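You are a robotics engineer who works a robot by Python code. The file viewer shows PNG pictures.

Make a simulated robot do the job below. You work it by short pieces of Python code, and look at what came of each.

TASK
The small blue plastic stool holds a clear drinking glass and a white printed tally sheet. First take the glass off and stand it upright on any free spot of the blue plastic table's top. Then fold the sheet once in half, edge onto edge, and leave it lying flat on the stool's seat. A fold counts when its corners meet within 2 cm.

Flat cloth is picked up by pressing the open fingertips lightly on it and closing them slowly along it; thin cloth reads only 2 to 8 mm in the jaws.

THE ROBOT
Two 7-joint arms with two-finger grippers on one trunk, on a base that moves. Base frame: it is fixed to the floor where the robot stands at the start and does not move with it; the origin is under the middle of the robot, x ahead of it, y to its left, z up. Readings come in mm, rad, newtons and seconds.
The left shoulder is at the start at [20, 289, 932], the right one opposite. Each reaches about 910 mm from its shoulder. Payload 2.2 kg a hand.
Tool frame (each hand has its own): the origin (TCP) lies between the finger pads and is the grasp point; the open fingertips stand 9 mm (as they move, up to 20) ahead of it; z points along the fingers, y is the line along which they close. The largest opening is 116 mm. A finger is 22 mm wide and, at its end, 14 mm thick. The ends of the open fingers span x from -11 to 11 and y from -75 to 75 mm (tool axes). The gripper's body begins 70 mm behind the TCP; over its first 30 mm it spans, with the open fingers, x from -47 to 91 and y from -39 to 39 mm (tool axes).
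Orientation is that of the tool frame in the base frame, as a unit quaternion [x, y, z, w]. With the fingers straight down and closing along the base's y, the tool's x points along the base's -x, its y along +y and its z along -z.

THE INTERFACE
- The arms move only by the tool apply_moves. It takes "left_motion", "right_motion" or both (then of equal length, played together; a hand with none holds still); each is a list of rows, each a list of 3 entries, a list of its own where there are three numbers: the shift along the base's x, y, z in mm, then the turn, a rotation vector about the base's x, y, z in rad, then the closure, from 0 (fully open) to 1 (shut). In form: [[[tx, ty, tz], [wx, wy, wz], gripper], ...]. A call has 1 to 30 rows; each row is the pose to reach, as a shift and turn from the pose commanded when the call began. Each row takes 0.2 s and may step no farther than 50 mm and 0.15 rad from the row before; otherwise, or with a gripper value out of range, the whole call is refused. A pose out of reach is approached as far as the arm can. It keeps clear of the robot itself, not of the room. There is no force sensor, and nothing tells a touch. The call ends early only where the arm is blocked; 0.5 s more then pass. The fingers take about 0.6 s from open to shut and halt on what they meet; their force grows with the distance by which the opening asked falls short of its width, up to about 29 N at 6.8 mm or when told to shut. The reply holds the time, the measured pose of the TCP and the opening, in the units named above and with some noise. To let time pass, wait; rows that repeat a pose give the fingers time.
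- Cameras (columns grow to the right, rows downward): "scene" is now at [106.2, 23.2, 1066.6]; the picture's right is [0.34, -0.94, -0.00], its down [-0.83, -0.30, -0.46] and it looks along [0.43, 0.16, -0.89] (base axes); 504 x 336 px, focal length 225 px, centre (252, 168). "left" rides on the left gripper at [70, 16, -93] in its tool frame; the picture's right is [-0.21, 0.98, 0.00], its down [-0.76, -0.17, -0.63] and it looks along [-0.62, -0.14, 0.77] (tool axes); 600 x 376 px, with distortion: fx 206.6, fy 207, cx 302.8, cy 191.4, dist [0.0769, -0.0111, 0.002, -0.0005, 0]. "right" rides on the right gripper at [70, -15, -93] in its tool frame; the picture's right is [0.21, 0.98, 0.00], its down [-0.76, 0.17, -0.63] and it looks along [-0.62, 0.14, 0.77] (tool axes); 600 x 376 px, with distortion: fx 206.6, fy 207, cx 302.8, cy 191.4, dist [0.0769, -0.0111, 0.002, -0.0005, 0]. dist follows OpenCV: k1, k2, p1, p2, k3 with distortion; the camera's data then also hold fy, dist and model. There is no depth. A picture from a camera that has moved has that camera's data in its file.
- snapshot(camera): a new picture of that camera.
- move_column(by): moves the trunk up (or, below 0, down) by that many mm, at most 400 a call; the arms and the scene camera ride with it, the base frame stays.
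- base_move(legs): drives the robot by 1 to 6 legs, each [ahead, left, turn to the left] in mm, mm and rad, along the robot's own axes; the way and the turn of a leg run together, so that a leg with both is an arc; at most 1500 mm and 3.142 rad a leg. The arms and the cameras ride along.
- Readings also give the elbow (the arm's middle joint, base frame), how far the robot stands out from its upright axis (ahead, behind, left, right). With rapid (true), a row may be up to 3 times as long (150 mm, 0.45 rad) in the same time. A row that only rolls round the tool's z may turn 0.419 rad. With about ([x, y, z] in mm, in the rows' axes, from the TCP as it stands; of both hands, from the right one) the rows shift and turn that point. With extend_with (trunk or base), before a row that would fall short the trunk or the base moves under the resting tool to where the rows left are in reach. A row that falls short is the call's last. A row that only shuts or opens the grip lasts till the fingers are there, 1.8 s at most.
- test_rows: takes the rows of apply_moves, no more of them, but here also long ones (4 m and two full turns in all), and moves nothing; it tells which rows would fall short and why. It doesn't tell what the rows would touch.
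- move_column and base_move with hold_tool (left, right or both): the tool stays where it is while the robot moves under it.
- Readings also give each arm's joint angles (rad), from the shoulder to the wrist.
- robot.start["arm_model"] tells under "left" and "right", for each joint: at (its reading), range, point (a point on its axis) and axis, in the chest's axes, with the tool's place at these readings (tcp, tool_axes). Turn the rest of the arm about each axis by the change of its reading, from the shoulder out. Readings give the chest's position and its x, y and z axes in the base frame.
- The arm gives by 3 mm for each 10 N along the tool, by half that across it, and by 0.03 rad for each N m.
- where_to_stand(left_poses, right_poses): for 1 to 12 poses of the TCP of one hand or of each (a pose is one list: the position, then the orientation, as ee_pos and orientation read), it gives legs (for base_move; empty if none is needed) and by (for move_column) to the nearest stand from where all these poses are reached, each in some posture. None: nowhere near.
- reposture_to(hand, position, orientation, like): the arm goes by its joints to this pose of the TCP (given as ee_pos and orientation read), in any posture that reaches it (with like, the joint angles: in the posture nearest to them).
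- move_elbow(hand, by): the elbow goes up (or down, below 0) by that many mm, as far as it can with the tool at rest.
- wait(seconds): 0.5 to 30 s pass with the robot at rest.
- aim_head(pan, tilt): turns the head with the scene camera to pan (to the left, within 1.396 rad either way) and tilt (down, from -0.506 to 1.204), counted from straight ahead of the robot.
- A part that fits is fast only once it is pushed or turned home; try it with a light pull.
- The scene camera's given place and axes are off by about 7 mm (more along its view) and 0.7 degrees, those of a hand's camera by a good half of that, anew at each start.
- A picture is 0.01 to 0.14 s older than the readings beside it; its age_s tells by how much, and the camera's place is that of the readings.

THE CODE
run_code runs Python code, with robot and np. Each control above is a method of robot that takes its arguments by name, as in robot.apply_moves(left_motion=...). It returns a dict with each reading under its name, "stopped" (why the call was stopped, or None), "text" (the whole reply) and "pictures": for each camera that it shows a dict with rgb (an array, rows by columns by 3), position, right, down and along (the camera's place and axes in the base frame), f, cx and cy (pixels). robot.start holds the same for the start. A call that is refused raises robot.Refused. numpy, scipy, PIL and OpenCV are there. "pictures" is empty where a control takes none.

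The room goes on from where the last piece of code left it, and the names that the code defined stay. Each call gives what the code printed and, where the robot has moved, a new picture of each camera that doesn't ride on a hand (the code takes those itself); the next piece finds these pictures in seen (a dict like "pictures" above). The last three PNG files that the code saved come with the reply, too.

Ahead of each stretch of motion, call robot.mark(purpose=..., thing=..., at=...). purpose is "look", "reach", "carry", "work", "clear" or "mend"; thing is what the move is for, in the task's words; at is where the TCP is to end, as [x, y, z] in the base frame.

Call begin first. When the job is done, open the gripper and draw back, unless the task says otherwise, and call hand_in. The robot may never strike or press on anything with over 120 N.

Request:
begin()

```text
The code runs in /workdir/runs/start0.
time: 0.0
left_ee_pos: [513.8, 202.6, 726.6]
left_orientation: [0.0, 1.0, 0.0, 0.0]
left_opening: 114.5
left_joint angles: [2.391, -0.077, 0.164, 1.744, -0.094, -0.644, 0.248]
left_elbow: [291.2, 256.0, 1176.5]
right_ee_pos: [434.2, -185.9, 763.9]
right_orientation: [0.001, 1.0, 0.0, -0.001]
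right_opening: 114.3
right_joint angles: [2.623, -0.147, 0.194, 2.025, 0.052, -0.578, 0.197]
right_elbow: [225.5, -228.2, 1227.1]
trunk travel left (down, up): [-75.0, 415.0]
robot x, y, heading: [0.0, -2.8, 0.002]
stands out: [569.0, 275.0, 350.0, 354.0]
chest position: [4.0, -0.7, 940.4]
chest axes: [[1.0, 0.0, -0.0042], [0.0, 1.0, -0.0001], [0.0042, 0.0001, 1.0]]
head pan, tilt: [0.349, 1.089]
at 0 s; pictures: scene
```

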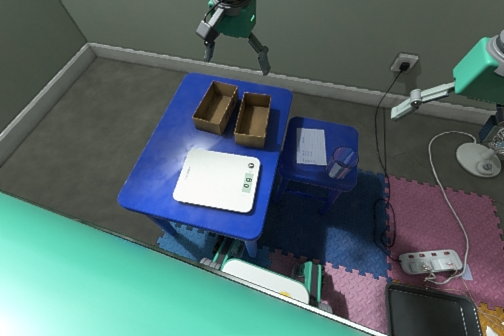

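```python
import numpy as np, cv2
from PIL import Image
print({k:v for k,v in robot.start.items() if k not in ('pictures','text')})
def save(p,name,s=2):
    im=Image.fromarray(np.asarray(p['rgb']).astype(np.uint8))
    im=im.resize((im.width*s,im.height*s),Image.LANCZOS); im.save(name)
P={}
for c in ['scene','left','right']:
    r=robot.snapshot(camera=c)
    p=r['pictures'][c]; P[c]=p
    print(c,{k:v for k,v in p.items() if k!='rgb'})
    save(p,c+'0.png',3 if c=='scene' else 2)
```

```text
{'stopped': None, 'time': 0.0, 'left_ee_pos': [513.8, 202.6, 726.6], 'left_orientation': [0.0, 1.0, 0.0, 0.0], 'left_opening': 114.5, 'left_joint angles': [2.391, -0.077, 0.164, 1.744, -0.094, -0.644, 0.248], 'left_elbow': [291.2, 256.0, 1176.5], 'right_ee_pos': [434.2, -185.9, 763.9], 'right_orientation': [0.001, 1.0, 0.0, -0.001], 'right_opening': 114.3, 'right_joint angles': [2.623, -0.147, 0.194, 2.025, 0.052, -0.578, 0.197], 'right_elbow': [225.5, -228.2, 1227.1], 'trunk travel left (down, up)': [-75.0, 415.0], 'robot x, y, heading': [0.0, -2.8, 0.002], 'stands out': [569.0, 275.0, 350.0, 354.0], 'chest position': [4.0, -0.7, 940.4], 'chest axes': [[1.0, 0.0, -0.0042], [0.0, 1.0, -0.0001], [0.0042, 0.0001, 1.0]], 'head pan, tilt': [0.349, 1.089], 'arm_model': {'left': {'at': [2.39128, -0.07714, 0.16424, 1.74376, -0.09425, -0.64472, 0.24766], 'range': [[-1.15192, 2.96706], [-0.40143, 2.56563], [-2.56563, 2.56563], [0.03491, 2.51327], [-2.86234, 2.86234], [-2.00713, 2.00713], [-3.00197, 3.00197]], 'point': [[16.1, 215.5, -9.1], [16.1, 288.5, -9.1], [90.1, 280.1, 70.9], [284.9, 255.3, 236.2], [372.9, 236.2, 169.6], [507.4, 202.6, -12.0], [507.8, 202.6, -67.0]], 'axis': [[0.0, -1.0, -0.0001], [-0.7343, -0.0001, 0.6788], [-0.6768, 0.0771, -0.7321], [0.1717, 0.9836, -0.0552], [-0.5886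, 0.1473, 0.7949], [-0.2453, -0.9695, -0.0019], [-0.0075, -0.0001, 1.0]], 'slides': [False, False, False, False, False, False, False], 'tcp': [508.9, 202.6, -219.6], 'tool_axes': [[-1.0, 0.0002, -0.0075], [0.0002, 1.0, 0.0001], [0.0075, 0.0001, -1.0]]}, 'right': {'at': [2.62236, -0.14696, 0.19356, 2.02528, 0.05253, -0.57683, 0.1967], 'range': [[-1.15192, 2.96706], [-0.40143, 2.56563], [-2.56563, 2.56563], [0.03491, 2.51327], [-2.86234, 2.86234], [-2.00713, 2.00713], [-3.00197, 3.00197]], 'point': [[16.1, -215.7, -9.1], [16.1, -288.7, -9.1], [69.4, -272.7, 84.9], [219.8, -229.5, 288.4], [303.2, -211.2, 215.9], [426.8, -186.9, 25.3], [427.2, -186.8, -29.7]], 'axis': [[0.0, -1.0, -0.0001], [0.8703, 0.0, -0.4926], [0.4872, 0.1463, 0.8609], [-0.2382, 0.9708, -0.0302], [0.541, 0.1068, -0.8342], [0.1955, -0.9807, 0.0013], [0.0074, 0.0002, -1.0]], 'slides': [False, False, False, False, False, False, False], 'tcp': [428.3, -186.8, -182.3], 'tool_axes': [[-1.0, -0.0001, -0.0074], [-0.0001, 1.0, 0.0002], [0.0074, 0.0002, -1.0]]}}}
scene {'position': array([ 106.2,   23.2, 1066.6]), 'right': array([ 0.3422, -0.9396, -0.0013]), 'down': array([-0.8347, -0.3033, -0.4598]), 'along': array([ 0.4316,  0.1584, -0.888 ]), 'f': 225.3, 'cx': 252.0, 'cy': 168.0, 'age_s': 0.091}
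left {'position': array([445.1, 217.3, 821.1]), 'right': array([ 0.214 ,  0.9769, -0.0014]), 'down': array([ 0.757 , -0.165 ,  0.6322]), 'along': array([ 0.6173, -0.1363, -0.7748]), 'f': 206.6, 'cx': 302.8, 'cy': 191.4, 'fy': 207.0, 'dist': array([ 0.0769, -0.0111,  0.002 , -0.0005,  0.    ]), 'model': 'radial', 'age_s': 0.071}
right {'position': array([ 363.6, -202.6,  858. ]), 'right': array([-2.147e-01,  9.767e-01,  8.000e-04]), 'down': array([0.7573, 0.166 , 0.6316]), 'along': array([ 0.6167,  0.1362, -0.7753]), 'f': 206.6, 'cx': 302.8, 'cy': 191.4, 'fy': 207.0, 'dist': array([ 0.0769, -0.0111,  0.002 , -0.0005,  0.    ]), 'model': 'radial', 'age_s': 0.1}
at 0 s; pictures: scene0.png, left0.png, right0.png
```

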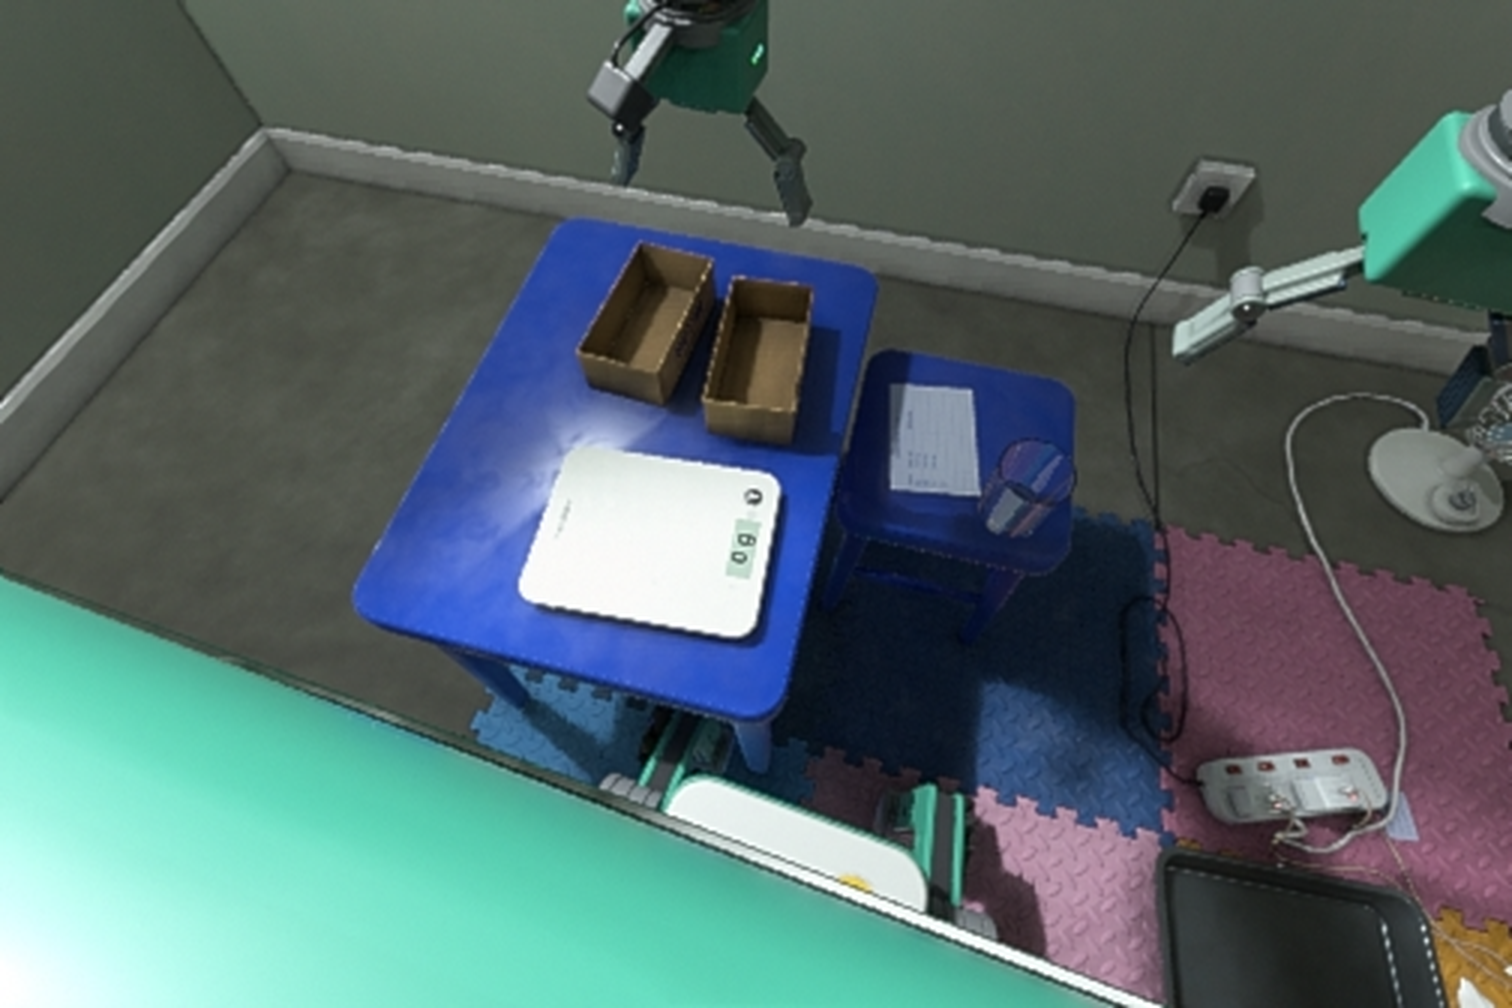

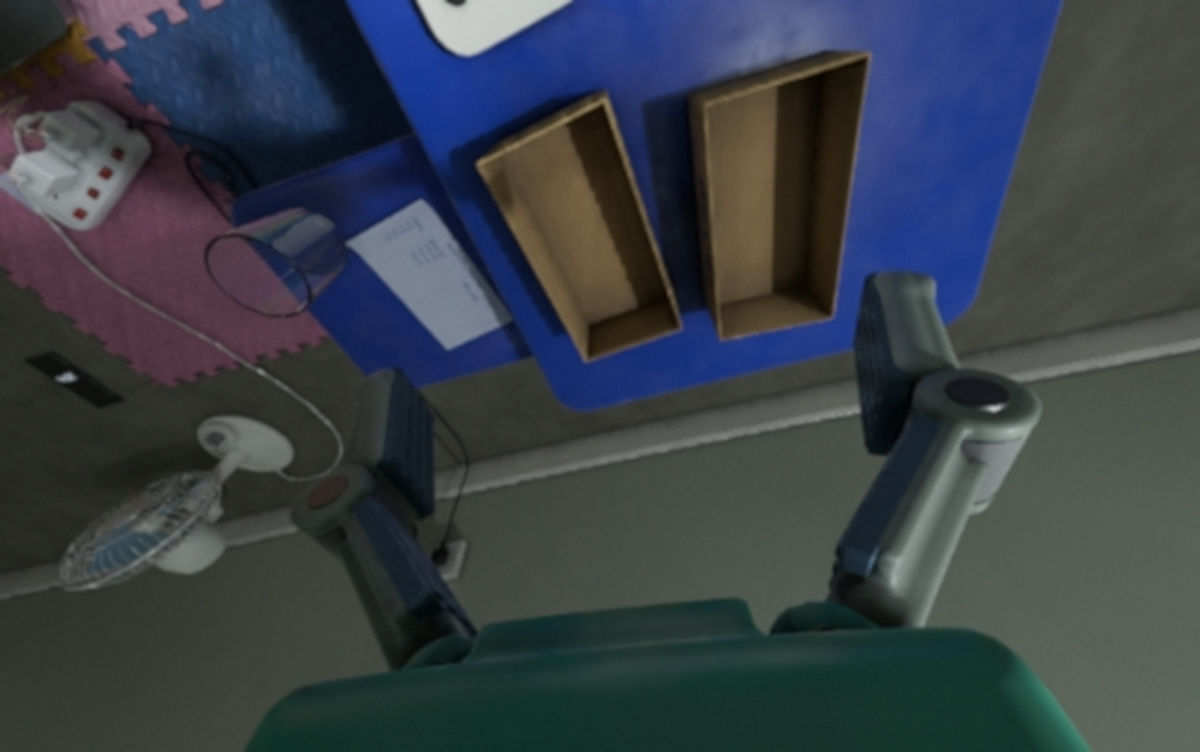

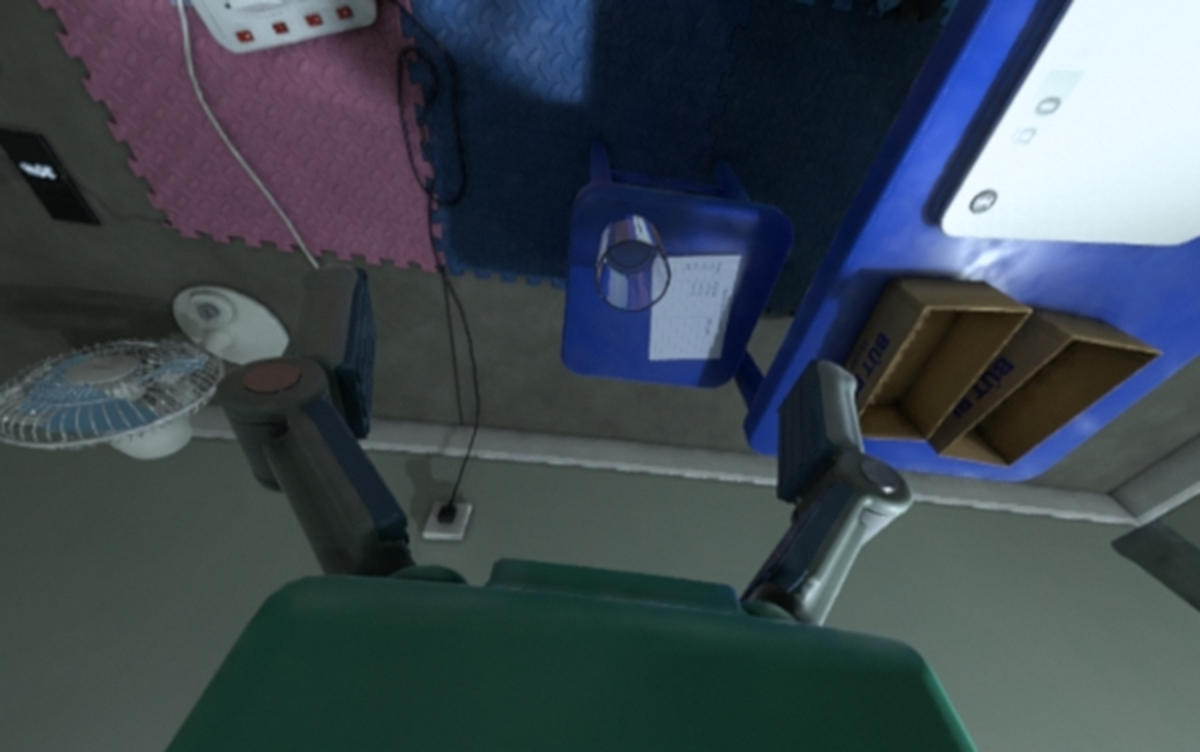

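```python
def crop(p,box,name,s=8,gain=1.0):
    a=np.asarray(p['rgb']).astype(np.float32)
    x0,y0,x1,y1=box
    a=np.clip(255*(a[y0:y1,x0:x1]/255*gain)**0.8,0,255).astype(np.uint8)
    im=cv2.resize(a,None,fx=s,fy=s,interpolation=cv2.INTER_CUBIC)
    for x in range((x0//10+1)*10,x1,10):
        X=int((x-x0+0.5)*s); cv2.line(im,(X,0),(X,8),(255,255,0),1); cv2.putText(im,str(x),(X-12,20),0,0.35,(255,255,0),1)
    for y in range((y0//10+1)*10,y1,10):
        Y=int((y-y0+0.5)*s); cv2.line(im,(0,Y),(8,Y),(255,255,0),1); cv2.putText(im,str(y),(10,Y+4),0,0.35,(255,255,0),1)
    Image.fromarray(im).save(name)
def ray(p,u,v):
    if 'dist' in p:
        K=np.array([[p['f'],0,p['cx']],[0,p['fy'],p['cy']],[0,0,1.]])
        x,y=cv2.undistortPointsIter(np.array([[[u,v]]],dtype=np.float64),K,np.asarray(p['dist'],float),None,None,(3,100,1e-9))[0,0]
    else:
        x=(u-p['cx'])/p['f']; y=(v-p['cy'])/p['f']
    d=np.asarray(p['along'])+x*np.asarray(p['right'])+y*np.asarray(p['down'])
    return np.asarray(p['position'],float),d/np.linalg.norm(d)
def onz(p,u,v,z):
    o,d=ray(p,u,v); return o+d*(z-o[2])/d[2]
def proj(p,X):
    X=np.asarray(X,float)-p['position']
    x=X@p['right']/(X@p['along']); y=X@p['down']/(X@p['along'])
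    if 'dist' in p:
        k1,k2,p1,p2,k3=p['dist']; r2=x*x+y*y; k=1+k1*r2+k2*r2*r2+k3*r2**3
        x,y=x*k+2*p1*x*y+p2*(r2+2*x*x), y*k+p1*(r2+2*y*y)+2*p2*x*y
        return np.array([p['cx']+p['f']*x,p['cy']+p['fy']*y])
    return np.array([p['cx']+p['f']*x,p['cy']+p['f']*y])
def tri(obs):
    A=np.zeros((3,3));b=np.zeros(3);R=[]
    for p,u,v in obs:
        o,d=ray(p,u,v);M=np.eye(3)-np.outer(d,d);A+=M;b+=M@o;R.append((o,M))
    X=np.linalg.solve(A,b)
    return X.round(1),[round(float(np.linalg.norm(M@(X-o))),1) for o,M in R]
crop(P['scene'],(270,105,370,205),'a.png',10,1.5)
crop(P['left'],(90,55,280,205),'b.png',6,1.5)
crop(P['right'],(270,65,410,205),'c.png',8,1.5)
```

```text
at 0 s; pictures: a.png, b.png, c.png
```

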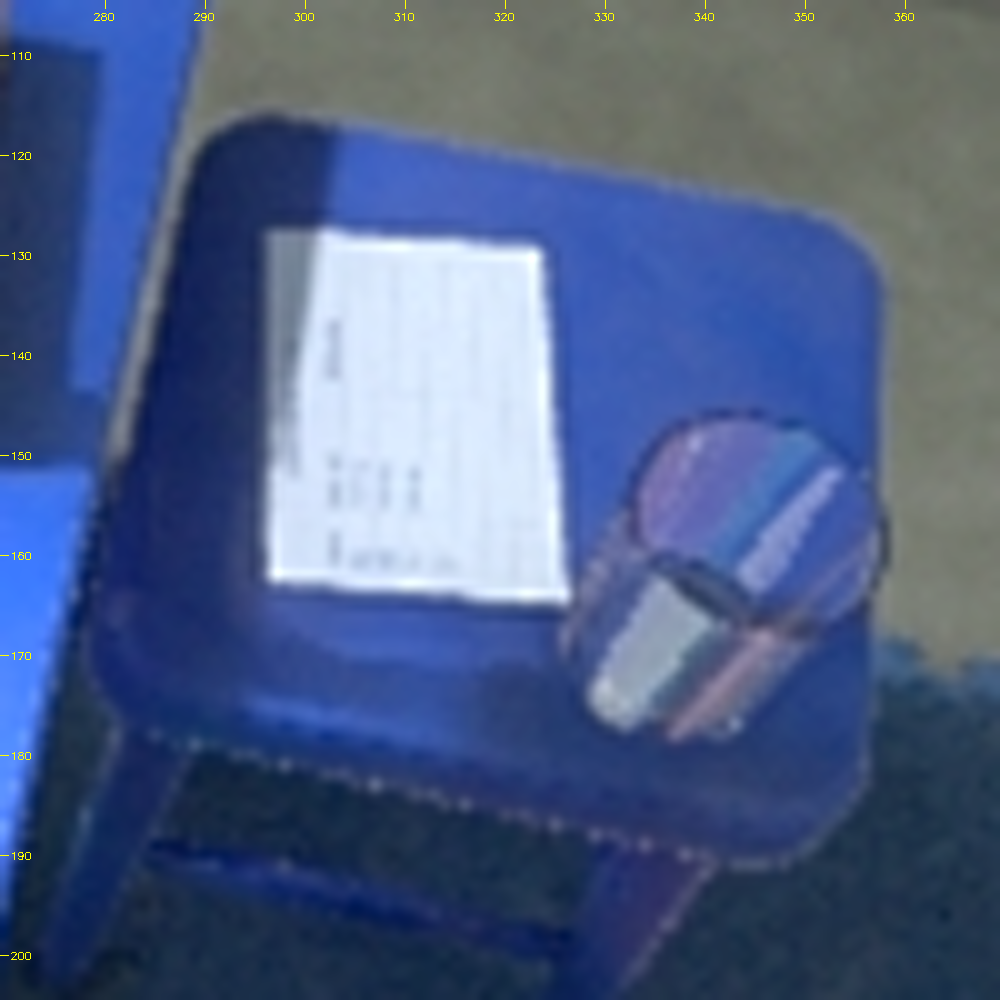

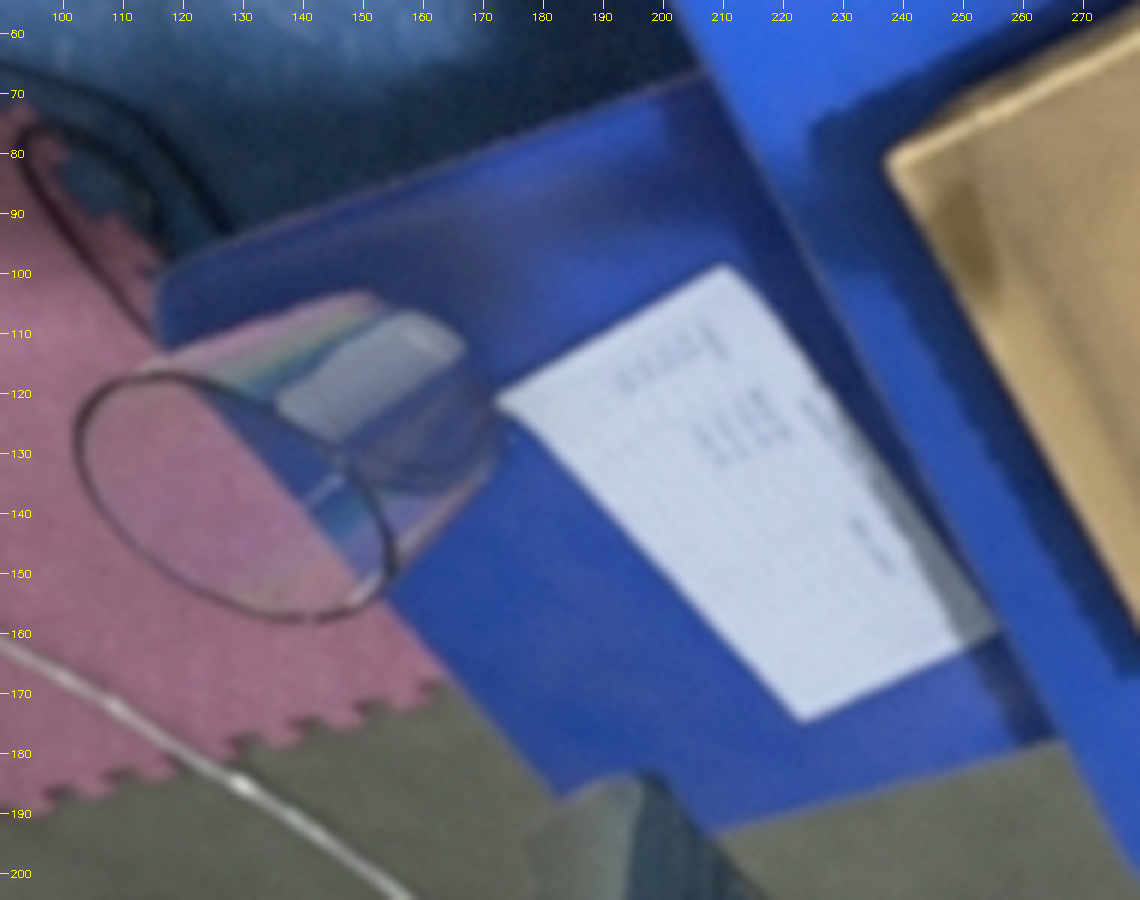

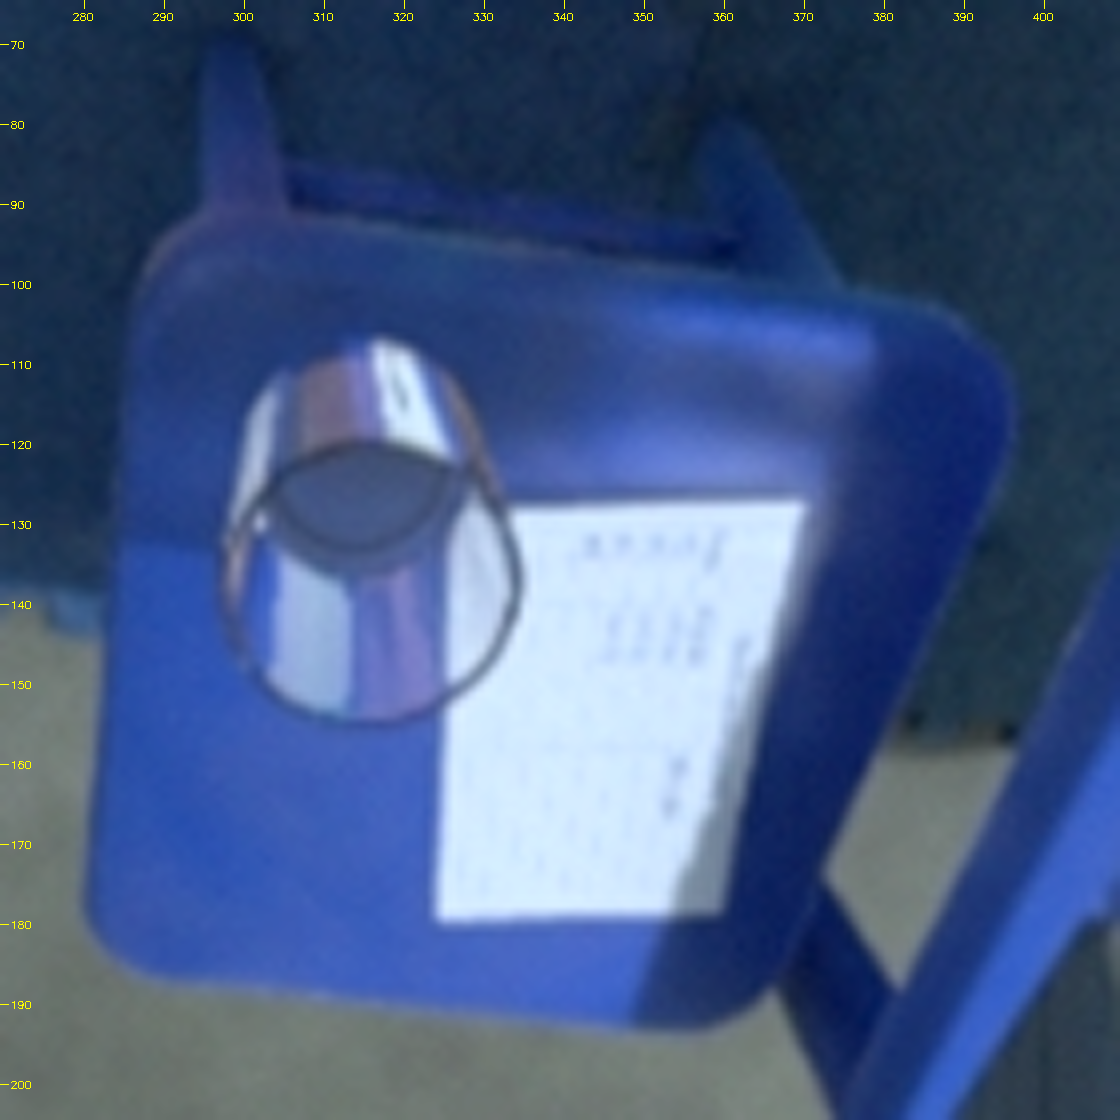

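```python
S,L,R=P['scene'],P['left'],P['right']
print('near-left',tri([(S,296.3,162.6),(L,210.5,98),(R,370.6,127)]))
print('near-right',tri([(S,326.7,165),(L,172,121)]))
print('far-right',tri([(S,323.7,129.2),(L,223.5,175),(R,324,180)]))
print('far-left',tri([(S,296,127.3),(R,360,178.7)]))
print('rim',tri([(S,345.7,156.5),(L,129,137.5),(R,316,137.5)]))
print('base',tri([(S,335,170),(L,157,120),(R,314.5,121.5)]))
# boxes
print('box corner',tri([(L,238,80.5),(R,463,153),(S,264.5,139)]))
crop(S,(110,60,310,260),'a.png',5,1.0)
crop(L,(160,0,560,220),'b.png',3,1.2)
crop(R,(360,0,600,260),'c.png',4,1.2)
```

```text
near-left (array([526.7,   5.2, 358.6]), [3.0, 3.2, 1.2])
near-right (array([553.2, -97.6, 362.3]), [3.0, 3.0])
far-right (array([711. , -58.9, 353.7]), [4.3, 4.7, 3.1])
far-left (array([690.5,  49.6, 340. ]), [1.3, 1.3])
rim (array([ 545.6, -133.4,  447.6]), [2.2, 2.5, 4.1])
base (array([ 545.7, -132. ,  354.8]), [3.2, 4.2, 3.5])
box corner (array([486.5, 121. , 510.4]), [2.8, 3.0, 4.9])
at 0 s; pictures: a.png, b.png, c.png
```

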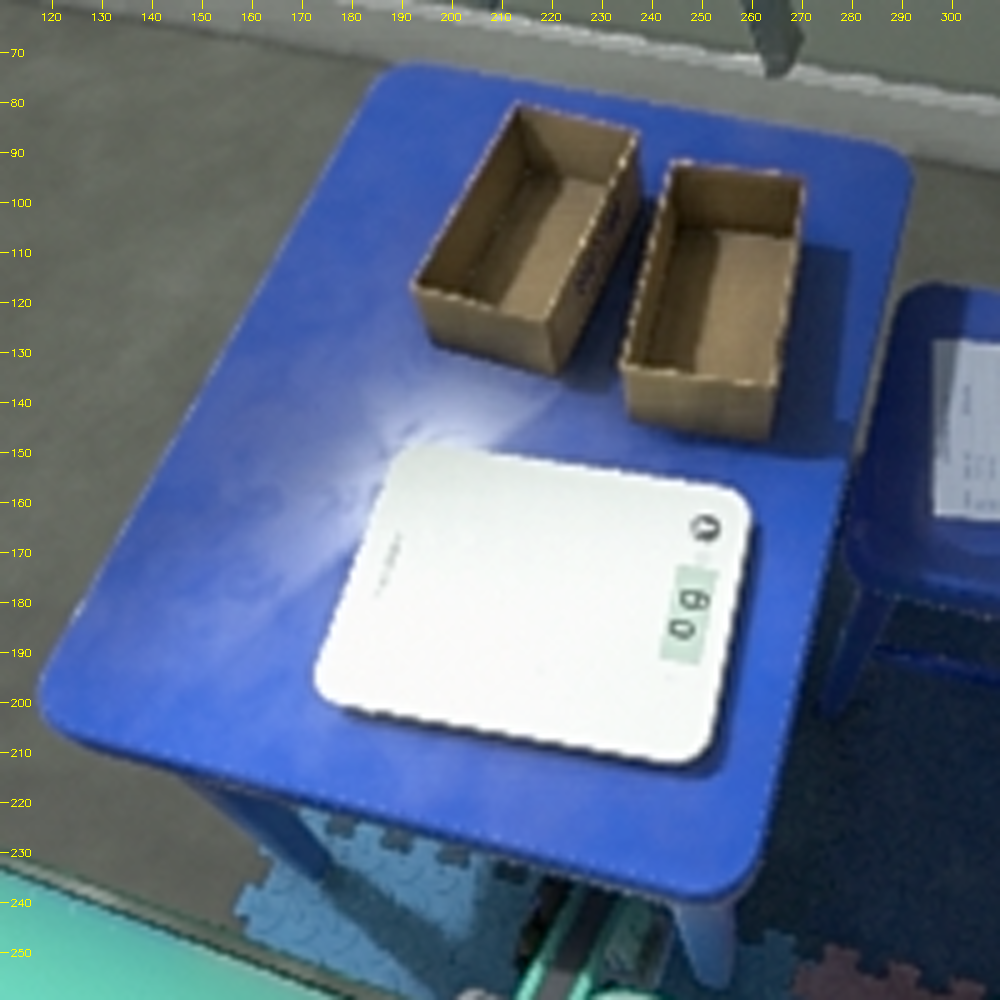

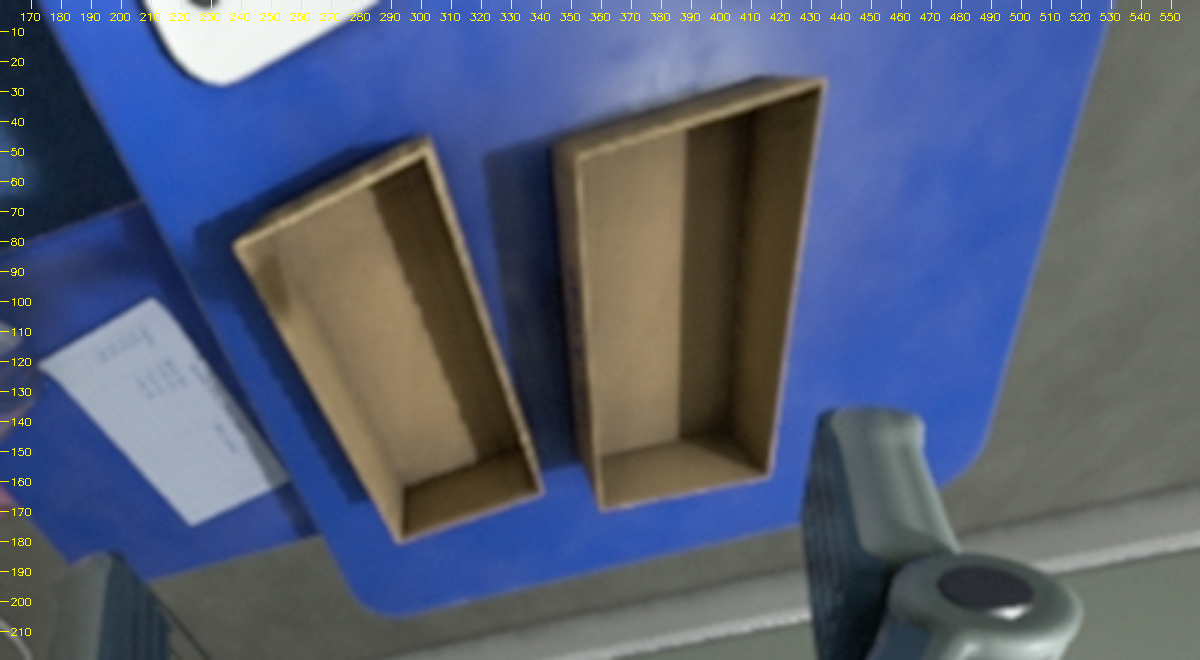

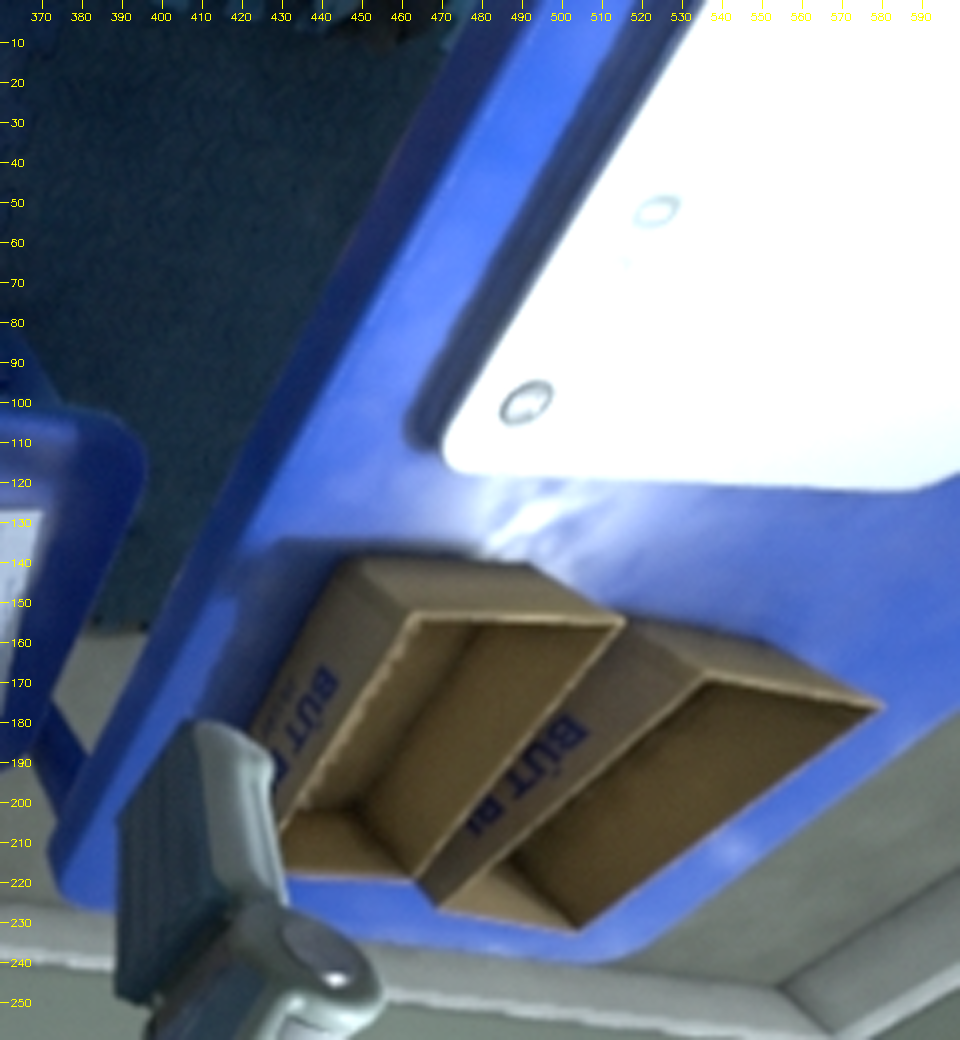

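```python
from scipy.optimize import least_squares
from scipy.spatial.transform import Rotation as Rot
obs={
'nl':[('S',296.3,162.6),('L',210.5,98),('R',370.6,127)],
'nr':[('S',326.7,165),('L',172,121)],
'fr':[('S',323.7,129.2),('L',223.5,175),('R',324,180)],
'fl':[('S',296,127.3),('R',360,178.7)],
'b1nr':[('S',264.8,136.2),('L',238,80.5),('R',462.5,152.7)],
'b1nl':[('S',234,132.7),('L',302.5,50),('R',515.5,154.7)],
'b1fl':[('S',243.8,91.8),('L',340.5,163.5),('R',463,219)],
'b1fr':[('S',270.5,94.7),('L',293,180.5)],
'b2nr':[('L',353,51),('R',536,169)],
'b2nl':[('S',192,116.7),('L',434.5,27),('R',580.5,176)],
'b2fl':[('S',213,80),('L',416.5,157.5),('R',504,232.5)],
'b2fr':[('S',237.5,85.7),('L',360.5,169),('R',469,226.7)],
'B1nr':[('S',263,147.5),('R',446,139)],
'B1nl':[('S',235.5,143.7),('R',491,140),('L',302,45.5)],
'B2nl':[('S',196,128),('R',551,159.5),('L',415,25)],
'B2nr':[('S',221,134.5),('L',344.5,48)],
'btn':[('S',250.5,165.2),('R',491,100)],
}
cams={'S':S,'L':L,'R':R}
def adj(p,d):
    q=dict(p); Rm=Rot.from_rotvec(d[3:]).as_matrix()
    q['position']=np.asarray(p['position'])+d[:3]
    for k in('right','down','along'): q[k]=Rm@np.asarray(p[k])
    return q
names=list(obs)
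X0=np.concatenate([np.zeros(18)]+[tri([(cams[c],u,v) for c,u,v in obs[n]])[0] for n in names])
def res(x):
    cs={c:adj(cams[c],x[6*i:6*i+6]) for i,c in enumerate('SLR')}
    r=[]
    for i,(sp,sa) in enumerate([(5,.008),(2.5,.005),(2.5,.005)]):
        r+=list(x[6*i:6*i+3]/sp)+list(x[6*i+3:6*i+6]/sa)
    for j,n in enumerate(names):
        X=x[18+3*j:21+3*j]
        for c,u,v in obs[n]: r+=list((proj(cs[c],X)-[u,v])/0.5)
    zs=[x[18+3*j+2] for j in range(4)]
    r+=list((np.array(zs)-np.mean(zs))/1.0)
    return np.array(r)
sol=least_squares(res,X0,loss='soft_l1',x_scale='jac')
x=sol.x; print(x[:18].reshape(3,6).round(4), np.abs(sol.fun).max())
for j,n in enumerate(names): print(n,x[18+3*j:21+3*j].round(1))
S2,L2,R2=[adj(cams[c],x[6*i:6*i+6]) for i,c in enumerate('SLR')]
print('rim',tri([(S2,345.7,156.5),(L2,129,137.5),(R2,316,137.5)]))
print('base',tri([(S2,335,170),(L2,157,120),(R2,314.5,121.5)]))
```

```text
[[ 1.5730e+00  5.2870e-01  4.6410e-01  0.0000e+00 -2.1000e-03 -9.0000e-03]
 [-4.9900e-02  1.2000e-03 -1.2434e+00  8.0000e-04  2.3000e-03 -1.2000e-03]
 [-3.2800e-01 -1.3280e-01  1.0883e+00  8.0000e-04 -6.8000e-03  6.2000e-03]] 3.253302791017518
nl [527.1   4.9 360.5]
nr [ 554.2 -100.1  360.2]
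fr [708.9 -58.7 359.7]
fl [680.4  43.7 360. ]
b1nr [487.5 121.2 515.5]
b1nl [473.1 210.5 516. ]
b1fl [638.9 239.9 516.7]
b1fr [655.5 152.6 518.2]
b2nr [488.3 269.4 514.1]
b2nl [487.5 357.7 515.5]
b2fl [657.5 362.2 514.2]
b2fr [659.3 272.3 514.9]
B1nr [487.4 121.3 459.5]
B1nl [473.5 209.6 456.6]
B2nl [487.6 360.4 455.2]
B2nr [489.5 267.5 458.6]
btn [406.3 134.6 473.9]
rim (array([ 545.9, -133.6,  449. ]), [2.8, 1.3, 2.1])
base (array([ 546.2, -132. ,  356.6]), [0.2, 0.8, 1.0])
at 0 s; pictures: none, as the robot has not moved
```

```python
def px(box,s,X,Y): return (box[0]+X/s-0.5, box[1]+Y/s-0.5)
rimL=[px((90,55),6,*q) for q in [(76,440),(100,392),(165,375),(240,397),(330,455),(380,520),(391,570),(360,608),(300,620),(220,600),(140,550),(95,495)]]
rimR=[px((270,65),8,*q) for q in [(223,585),(238,525),(290,467),(375,443),(450,460),(500,515),(520,585),(497,655),(440,710),(370,724),(290,707),(240,655)]]
rimS=[px((270,105),10,*q) for q in [(632,500),(660,440),(740,412),(820,432),(870,485),(886,545),(860,605),(800,628),(720,605),(660,565)]]
def rr(x):
    return np.concatenate([[np.linalg.norm(onz(p,u,v,x[2])[:2]-x[:2])-x[3] for u,v in pts] for p,pts in [(L2,rimL),(R2,rimR),(S2,rimS)]])
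s=least_squares(rr,[546,-133,449,37]); print('rim',s.x.round(1),np.abs(s.fun).max())
for q in [(277,510),(355,575),(440,530),(365,338)]: print(onz(R2,*px((270,65),8,*q),361).round(0))
print('stool')
for q in [(140,280),(210,212),(500,245),(900,297),(1010,390),(1000,480),(800,940),(700,1033),(400,1003),(160,980),(85,900),(105,600)]: print(onz(R2,*px((270,65),8,*q),358).round(0))
print('table')
for q in [(40,695),(80,740),(380,815),(700,890),(755,860),(845,470),(912,180),(870,143),(420,63),(375,80),(200,385)]: print(onz(S2,*px((110,60),5,*q),457).round(0))
print('scale')
for q in [(315,680),(340,706),(680,763),(710,735),(752,510),(730,487),(420,445),(393,462)]: print(onz(S2,*px((110,60),5,*q),474).round(0))
print('wall', onz(S2,300,101,0), onz(S2,95,57,0))
```

```text
rim [ 548.  -133.5  449.7   39.4] 4.026952908951557
[ 565. -154.  361.]
[ 581. -124.  361.]
[ 561. -102.  361.]
[ 510. -140.  361.]
stool
[ 510. -206.  358.]
[ 489. -190.  358.]
[ 479. -109.  358.]
[468.   6. 358.]
[486.  50. 358.]
[511.  61. 358.]
[687.  76. 358.]
[738.  58. 358.]
[749. -62. 358.]
[ 759. -155.  358.]
[ 728. -189.  358.]
[ 608. -201.  358.]
table
[186. 459. 457.]
[171. 422. 457.]
[190. 244. 457.]
[210.  67. 457.]
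[235.  45. 457.]
[483.  68. 457.]
[738.  92. 457.]
[764. 131. 457.]
[730. 488. 457.]
[701. 512. 457.]
[405. 487. 457.]
scale
[243. 307. 474.]
[234. 287. 474.]
[266.  99. 474.]
[287.  89. 474.]
[427. 112. 474.]
[438. 130. 474.]
[402. 321. 474.]
[386. 331. 474.]
wall [1181.65243251   82.96221419    0.        ] [1102.32183308 1572.91683527    0.        ]
at 0 s; pictures: none, as the robot has not moved
```

```python
crop(S,(150,190,504,336),'a.png',4,1.3)
for n,(u,v,z) in {'leg NR foot':(252,256,0),'leg NL foot':(175,236,0),'stool foot L':(276,203,0),'stool foot R':(324,213,0),'left fork':(228,238,100),'right fork':(312,262,100),'body':(265,275,200),'strip':(400,260,20),'tray':(388,286,20),'cable':(375,240,0)}.items(): print(n,onz(S2,u,v,z).round(0))
def quat(z,y):
    z=np.array(z,float);z/=np.linalg.norm(z);y=np.array(y,float);y-=z*(y@z);y/=np.linalg.norm(y)
    return Rot.from_matrix(np.c_[np.cross(y,z),y,z])
def tilt(az,t): # fingers lean to azimuth az by t deg
    az,t=np.radians([az,t]); return np.array([np.sin(t)*np.cos(az),np.sin(t)*np.sin(az),-np.cos(t)])
def yv(az): az=np.radians(az); return np.array([-np.sin(az),np.cos(az),0])
for t in [0,10,20,30]:
    q=quat(tilt(-35,t),yv(-35)).as_quat(); q2=quat(tilt(10,t),yv(10)).as_quat()
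    print(t,robot.where_to_stand(left_poses=[[547,-133,420,*q],[400,410,517,*q2]])['text'])
```

```text
leg NR foot [216.  63.   0.]
leg NL foot [179. 427.   0.]
stool foot L [487.  33.   0.]
stool foot R [ 516. -200.    0.]
left fork [239. 177. 100.]
right fork [ 264. -173.  100.]
body [152.  -8. 200.]
strip [ 412. -546.   20.]
tray [ 292. -504.   20.]
cable [ 468. -445.    0.]
0 legs: [[75.0, -150.0, 0.0], [0.0, 0.0, -0.262]]
by: 0.0
10 legs: [[75.0, -150.0, 0.0], [0.0, 0.0, -0.262]]
by: 0.0
20 legs: [[0.0, -150.0, 0.0], [0.0, 0.0, -0.262]]
by: 0.0
30 legs: [[0.0, -150.0, 0.0], [0.0, 0.0, -0.262]]
by: 0.0
at 0 s; pictures: scene, a.png
```

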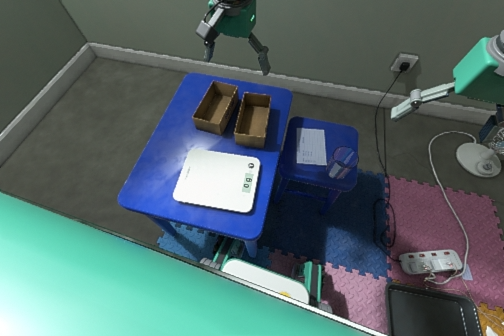

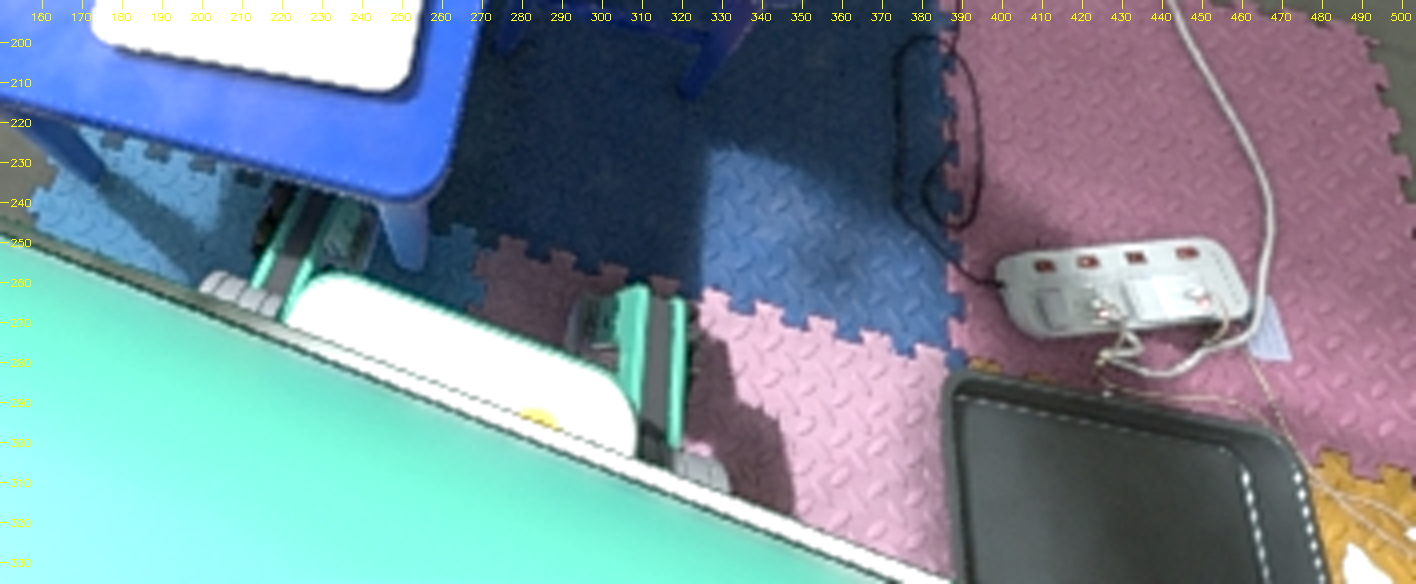

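```python
st=robot.start
def pose(r,h): return np.array(r[h+'_ee_pos']),Rot.from_quat(r[h+'_orientation'])
def row(p0,R0,p,Rr,g): return [list(map(float,np.array(p)-p0)),list(map(float,(Rr*R0.inv()).as_rotvec())),float(g)]
pL,RL=pose(st,'left'); pR,RR=pose(st,'right')
for t in [20,30,40,50]:
    r=robot.test_rows(left_motion=[row(pL,RL,[520,-100,560],quat(tilt(-35,t),yv(-35)),0),row(pL,RL,[547,-133,420],quat(tilt(-35,t),yv(-35)),0)])
    print('L',t,r['text'])
for t in [0,15,30]:
    r=robot.test_rows(right_motion=[row(pR,RR,[547,-133,420],quat(tilt(15,t),yv(15)),0)])
    print('R',t,r['text'])
    r=robot.test_rows(right_motion=[row(pR,RR,[630,-70,370],quat(tilt(15,t),yv(15)),0)])
    print('R sheet',t,r['text'])
```

```text
L 20 every row is in reach
L 30 every row is in reach
L 40 every row is in reach
L 50 every row is in reach
R 0 every row is in reach
R sheet 0 right hand would fall short: row 1 (row 1: the arm is stretched; short by 42.0 mm and 0.017 rad; no clear posture reaches the last pose from here; it does with the base 200.0 mm ahead and 0.0 to the left; with extend_with the robot looks for a place from which the rows are in reach)
R 15 every row is in reach
R sheet 15 every row is in reach
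R 30 every row is in reach
R sheet 30 every row is in reach
at 0 s; pictures: scene
```

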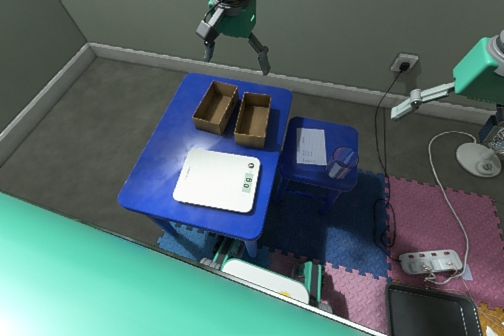

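```python
from scipy.spatial.transform import Slerp
from scipy.interpolate import CubicSpline, PchipInterpolator
CMD={'left':[pL.copy(),RL,0.0],'right':[pR.copy(),RR,0.0]}
def path(h,wps,n=None,v=38,w=0.11,ease=True):
    # wps: list of (pos,Rot,grip); smooth path from commanded pose; returns absolute poses
    p0,R0,g0=CMD[h]
    Ps=np.array([p0]+[np.array(a[0],float) for a in wps]); Rs=[R0]+[a[1] for a in wps]; Gs=[g0]+[a[2] for a in wps]
    d=[max(np.linalg.norm(Ps[i+1]-Ps[i])/v,(Rs[i+1]*Rs[i].inv()).magnitude()/w,1e-3) for i in range(len(wps))]
    s=np.r_[0,np.cumsum(d)]
    if n is None: n=max(2,int(np.ceil(s[-1]*(1.15 if ease else 1)))+(1 if ease else 0))
    t=np.arange(1,n+1)/n
    if ease:
        a=min(0.5,2.0/n); tt=np.linspace(0,1,1001); vel=np.minimum(1,np.minimum(tt,1-tt)/a*0.8+0.2); c=np.cumsum(vel); c=(c-c[0])/(c[-1]-c[0]); t=np.interp(t,tt,c)
    ss=np.clip(t*s[-1],0,s[-1])
    f=PchipInterpolator(s,Ps); sl=Slerp(s,Rot.concatenate(Rs))
    return [(f(q),sl(q),float(np.interp(q,s,Gs))) for q in ss]
def rows(h,ps): return [row(CMD[h][0],CMD[h][1],*a) for a in ps]
def show(r):
    print('t',r['time'],'stopped',r['stopped'])
    for h in('left','right'): print(h,r[h+'_ee_pos'],r[h+'_orientation'],'open',r[h+'_opening'],'cmd',np.round(CMD[h][0],1),'J',r[h+'_joint angles'],'elbow',r[h+'_elbow'])
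    print('chest',r['chest position'],r['robot x, y, heading'],r['trunk travel left (down, up)'])
def test(left=None,right=None):
    kw={h+'_motion':rows(h,ps) for h,ps in(('left',left),('right',right)) if ps}
    return robot.test_rows(**kw)['text']
def go(left=None,right=None,quiet=False,**k):
    global LAST
    kw={h+'_motion':rows(h,ps) for h,ps in(('left',left),('right',right)) if ps}
    r=robot.apply_moves(**kw,**k); LAST=r
    for h,ps in(('left',left),('right',right)):
        if ps: CMD[h]=[np.array(ps[-1][0],float),ps[-1][1],ps[-1][2]]
    if r['stopped'] or 'short' in r['text']: print(r['text'])
    if not quiet: show(r)
    return r
def snap(c): return robot.snapshot(camera=c)['pictures'][c]
G=np.array([546.5,-133,418.]); RG=quat(tilt(-35,20),yv(-35))
robot.mark(purpose='reach',thing='clear drinking glass',at=G.tolist())
r=robot.move_column(by=-75)
for h in CMD: CMD[h][0]=CMD[h][0]+[0,0,-75]
show(r)
pre=G-tilt(-35,20)*95
pl=path('left',[([512,20,625],quat(tilt(-20,12),yv(-20)),0),(pre,RG,0)])
pr=path('right',[([440,-345,690],quat(tilt(30,10),yv(30)),0)],n=len(pl))
print(len(pl),test(pl,pr))
```

```text
t 2.1 stopped None
left [514.5, 202.3, 650.4] [0.0, 1.0, 0.0, 0.0] open 114.5 cmd [513.8 202.6 651.6] J [2.386, -0.077, 0.166, 1.742, -0.098, -0.642, 0.25] elbow [291.6, 256.9, 1101.1]
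right [434.5, -187.2, 690.3] [0.001, 1.0, 0.0, -0.001] open 114.3 cmd [ 434.2 -185.9  688.9] J [2.618, -0.147, 0.194, 2.025, 0.052, -0.574, 0.197] elbow [223.9, -227.1, 1156.0]
chest [4.0, 0.2, 867.2] [0.0, -2.8, 0.002] [0.0, 490.0]
12 every row is in reach
at 2 s; pictures: scene
```

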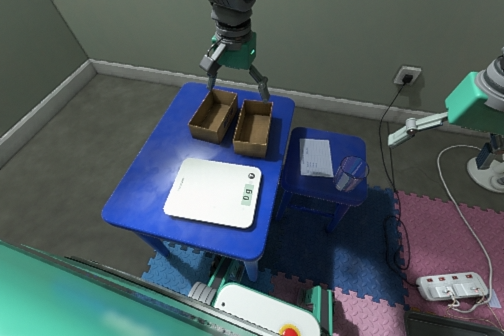

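```python
Lb,Rb,Sb=snap('left'),snap('right'),snap('scene')
r=go(pl,pr)
Lc,Rc=snap('left'),snap('right')
def ov(p,pts,name,s=2,gain=1.2,box=None):
    a=np.asarray(p['rgb']).astype(np.float32)
    x0,y0,x1,y1=box or (0,0,a.shape[1],a.shape[0])
    a=np.clip(255*(a[y0:y1,x0:x1]/255*gain)**0.8,0,255).astype(np.uint8)
    im=cv2.resize(a,None,fx=s,fy=s,interpolation=cv2.INTER_CUBIC)
    for X in pts:
        u,v=proj(p,X); cv2.circle(im,(int((u-x0+.5)*s),int((v-y0+.5)*s)),2,(255,60,0),-1)
    Image.fromarray(im).save(name)
def circ(c,r,n=16): return [np.array(c)+r*np.array([np.cos(a),np.sin(a),0]) for a in np.arange(n)*2*np.pi/n]
C4=np.array([[527.1,4.9,360],[554.2,-100.1,360],[708.9,-58.7,360],[680.4,43.7,360]])
pts=circ([546.5,-133,450],38)+circ([546.5,-133,360],30)+list(C4)
ov(Lc,pts,'a.png'); ov(Rc,pts,'b.png')
```

```text
t 7.1 stopped None
left [521.7, -114.4, 506.0] [0.296, 0.94, -0.05, 0.166] open 114.5 cmd [ 519.9 -114.4  507.3] J [1.682, -0.178, 0.935, 1.321, -1.614, -0.749, 0.991] elbow [375.2, 199.5, 877.4]
right [439.8, -347.0, 687.5] [-0.26, 0.962, 0.023, 0.084] open 114.3 cmd [ 440. -345.  690.] J [2.69, 0.302, -0.035, 2.135, -0.361, -0.412, -0.387] elbow [201.6, -398.8, 1152.4]
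chest [2.6, -1.9, 863.3] [0.0, -2.8, 0.002] [0.0, 490.0]
at 7 s; pictures: scene, a.png, b.png
```

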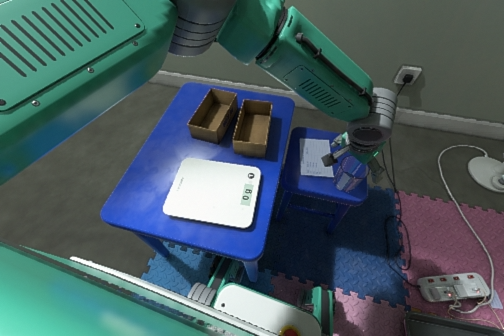

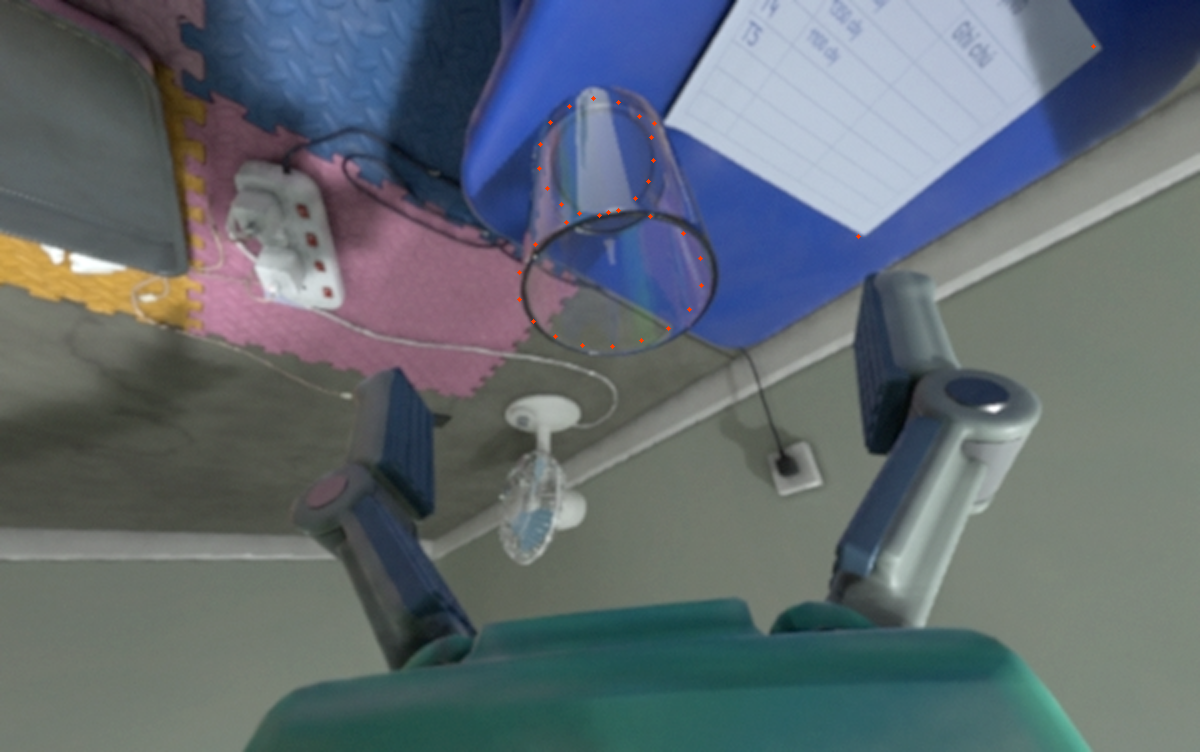

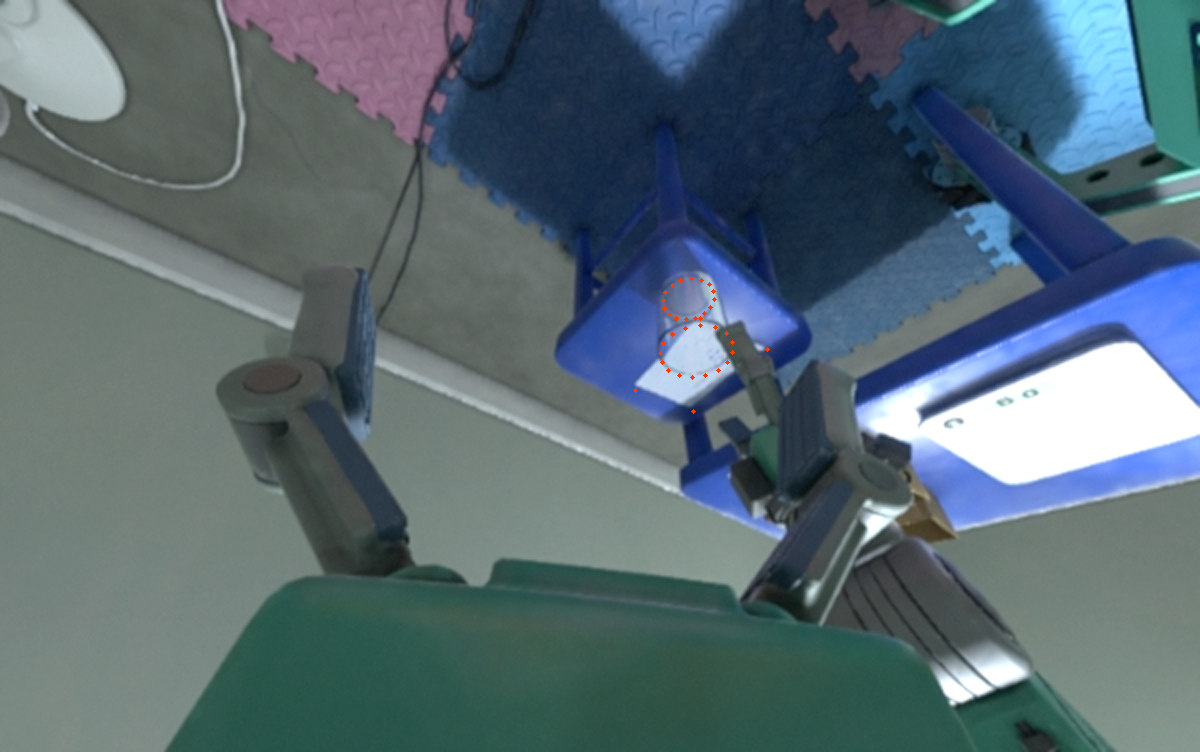

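```python
rimC=[px((0,0),2,*q) for q in [(524,290),(545,245),(600,215),(650,212),(700,232),(717,275),(700,315),(660,345),(605,355),(555,340)]]
def rr(x):
    return np.concatenate([w*np.array([np.linalg.norm(onz(p,u,v,x[2])[:2]-x[:2])-x[3] for u,v in pts]) for p,pts,w in [(L2,rimL,1),(R2,rimR,1),(Lc,rimC,3)]])
s=least_squares(rr,[546,-133,449,37]); print('rim',s.x.round(1),np.abs(s.fun).max())
for q in [(664,124),(864,235),(1101,47)]: print(onz(Lc,*px((0,0),2,*q),360).round(1), onz(Lc,*px((0,0),2,*q),355).round(1))
crop(Lc,(250,0,570,190),'a.png',4,1.2)
```

```text
rim [ 548.7 -130.7  453.    39.8] 5.893353363911999
[558.2 -97.2 360. ] [560.7 -98.4 355. ]
[710.6 -56.3 360. ] [716.7 -56.5 355. ]
[683.3  45.9 360. ] [688.8  48.1 355. ]
at 7 s; pictures: a.png
```

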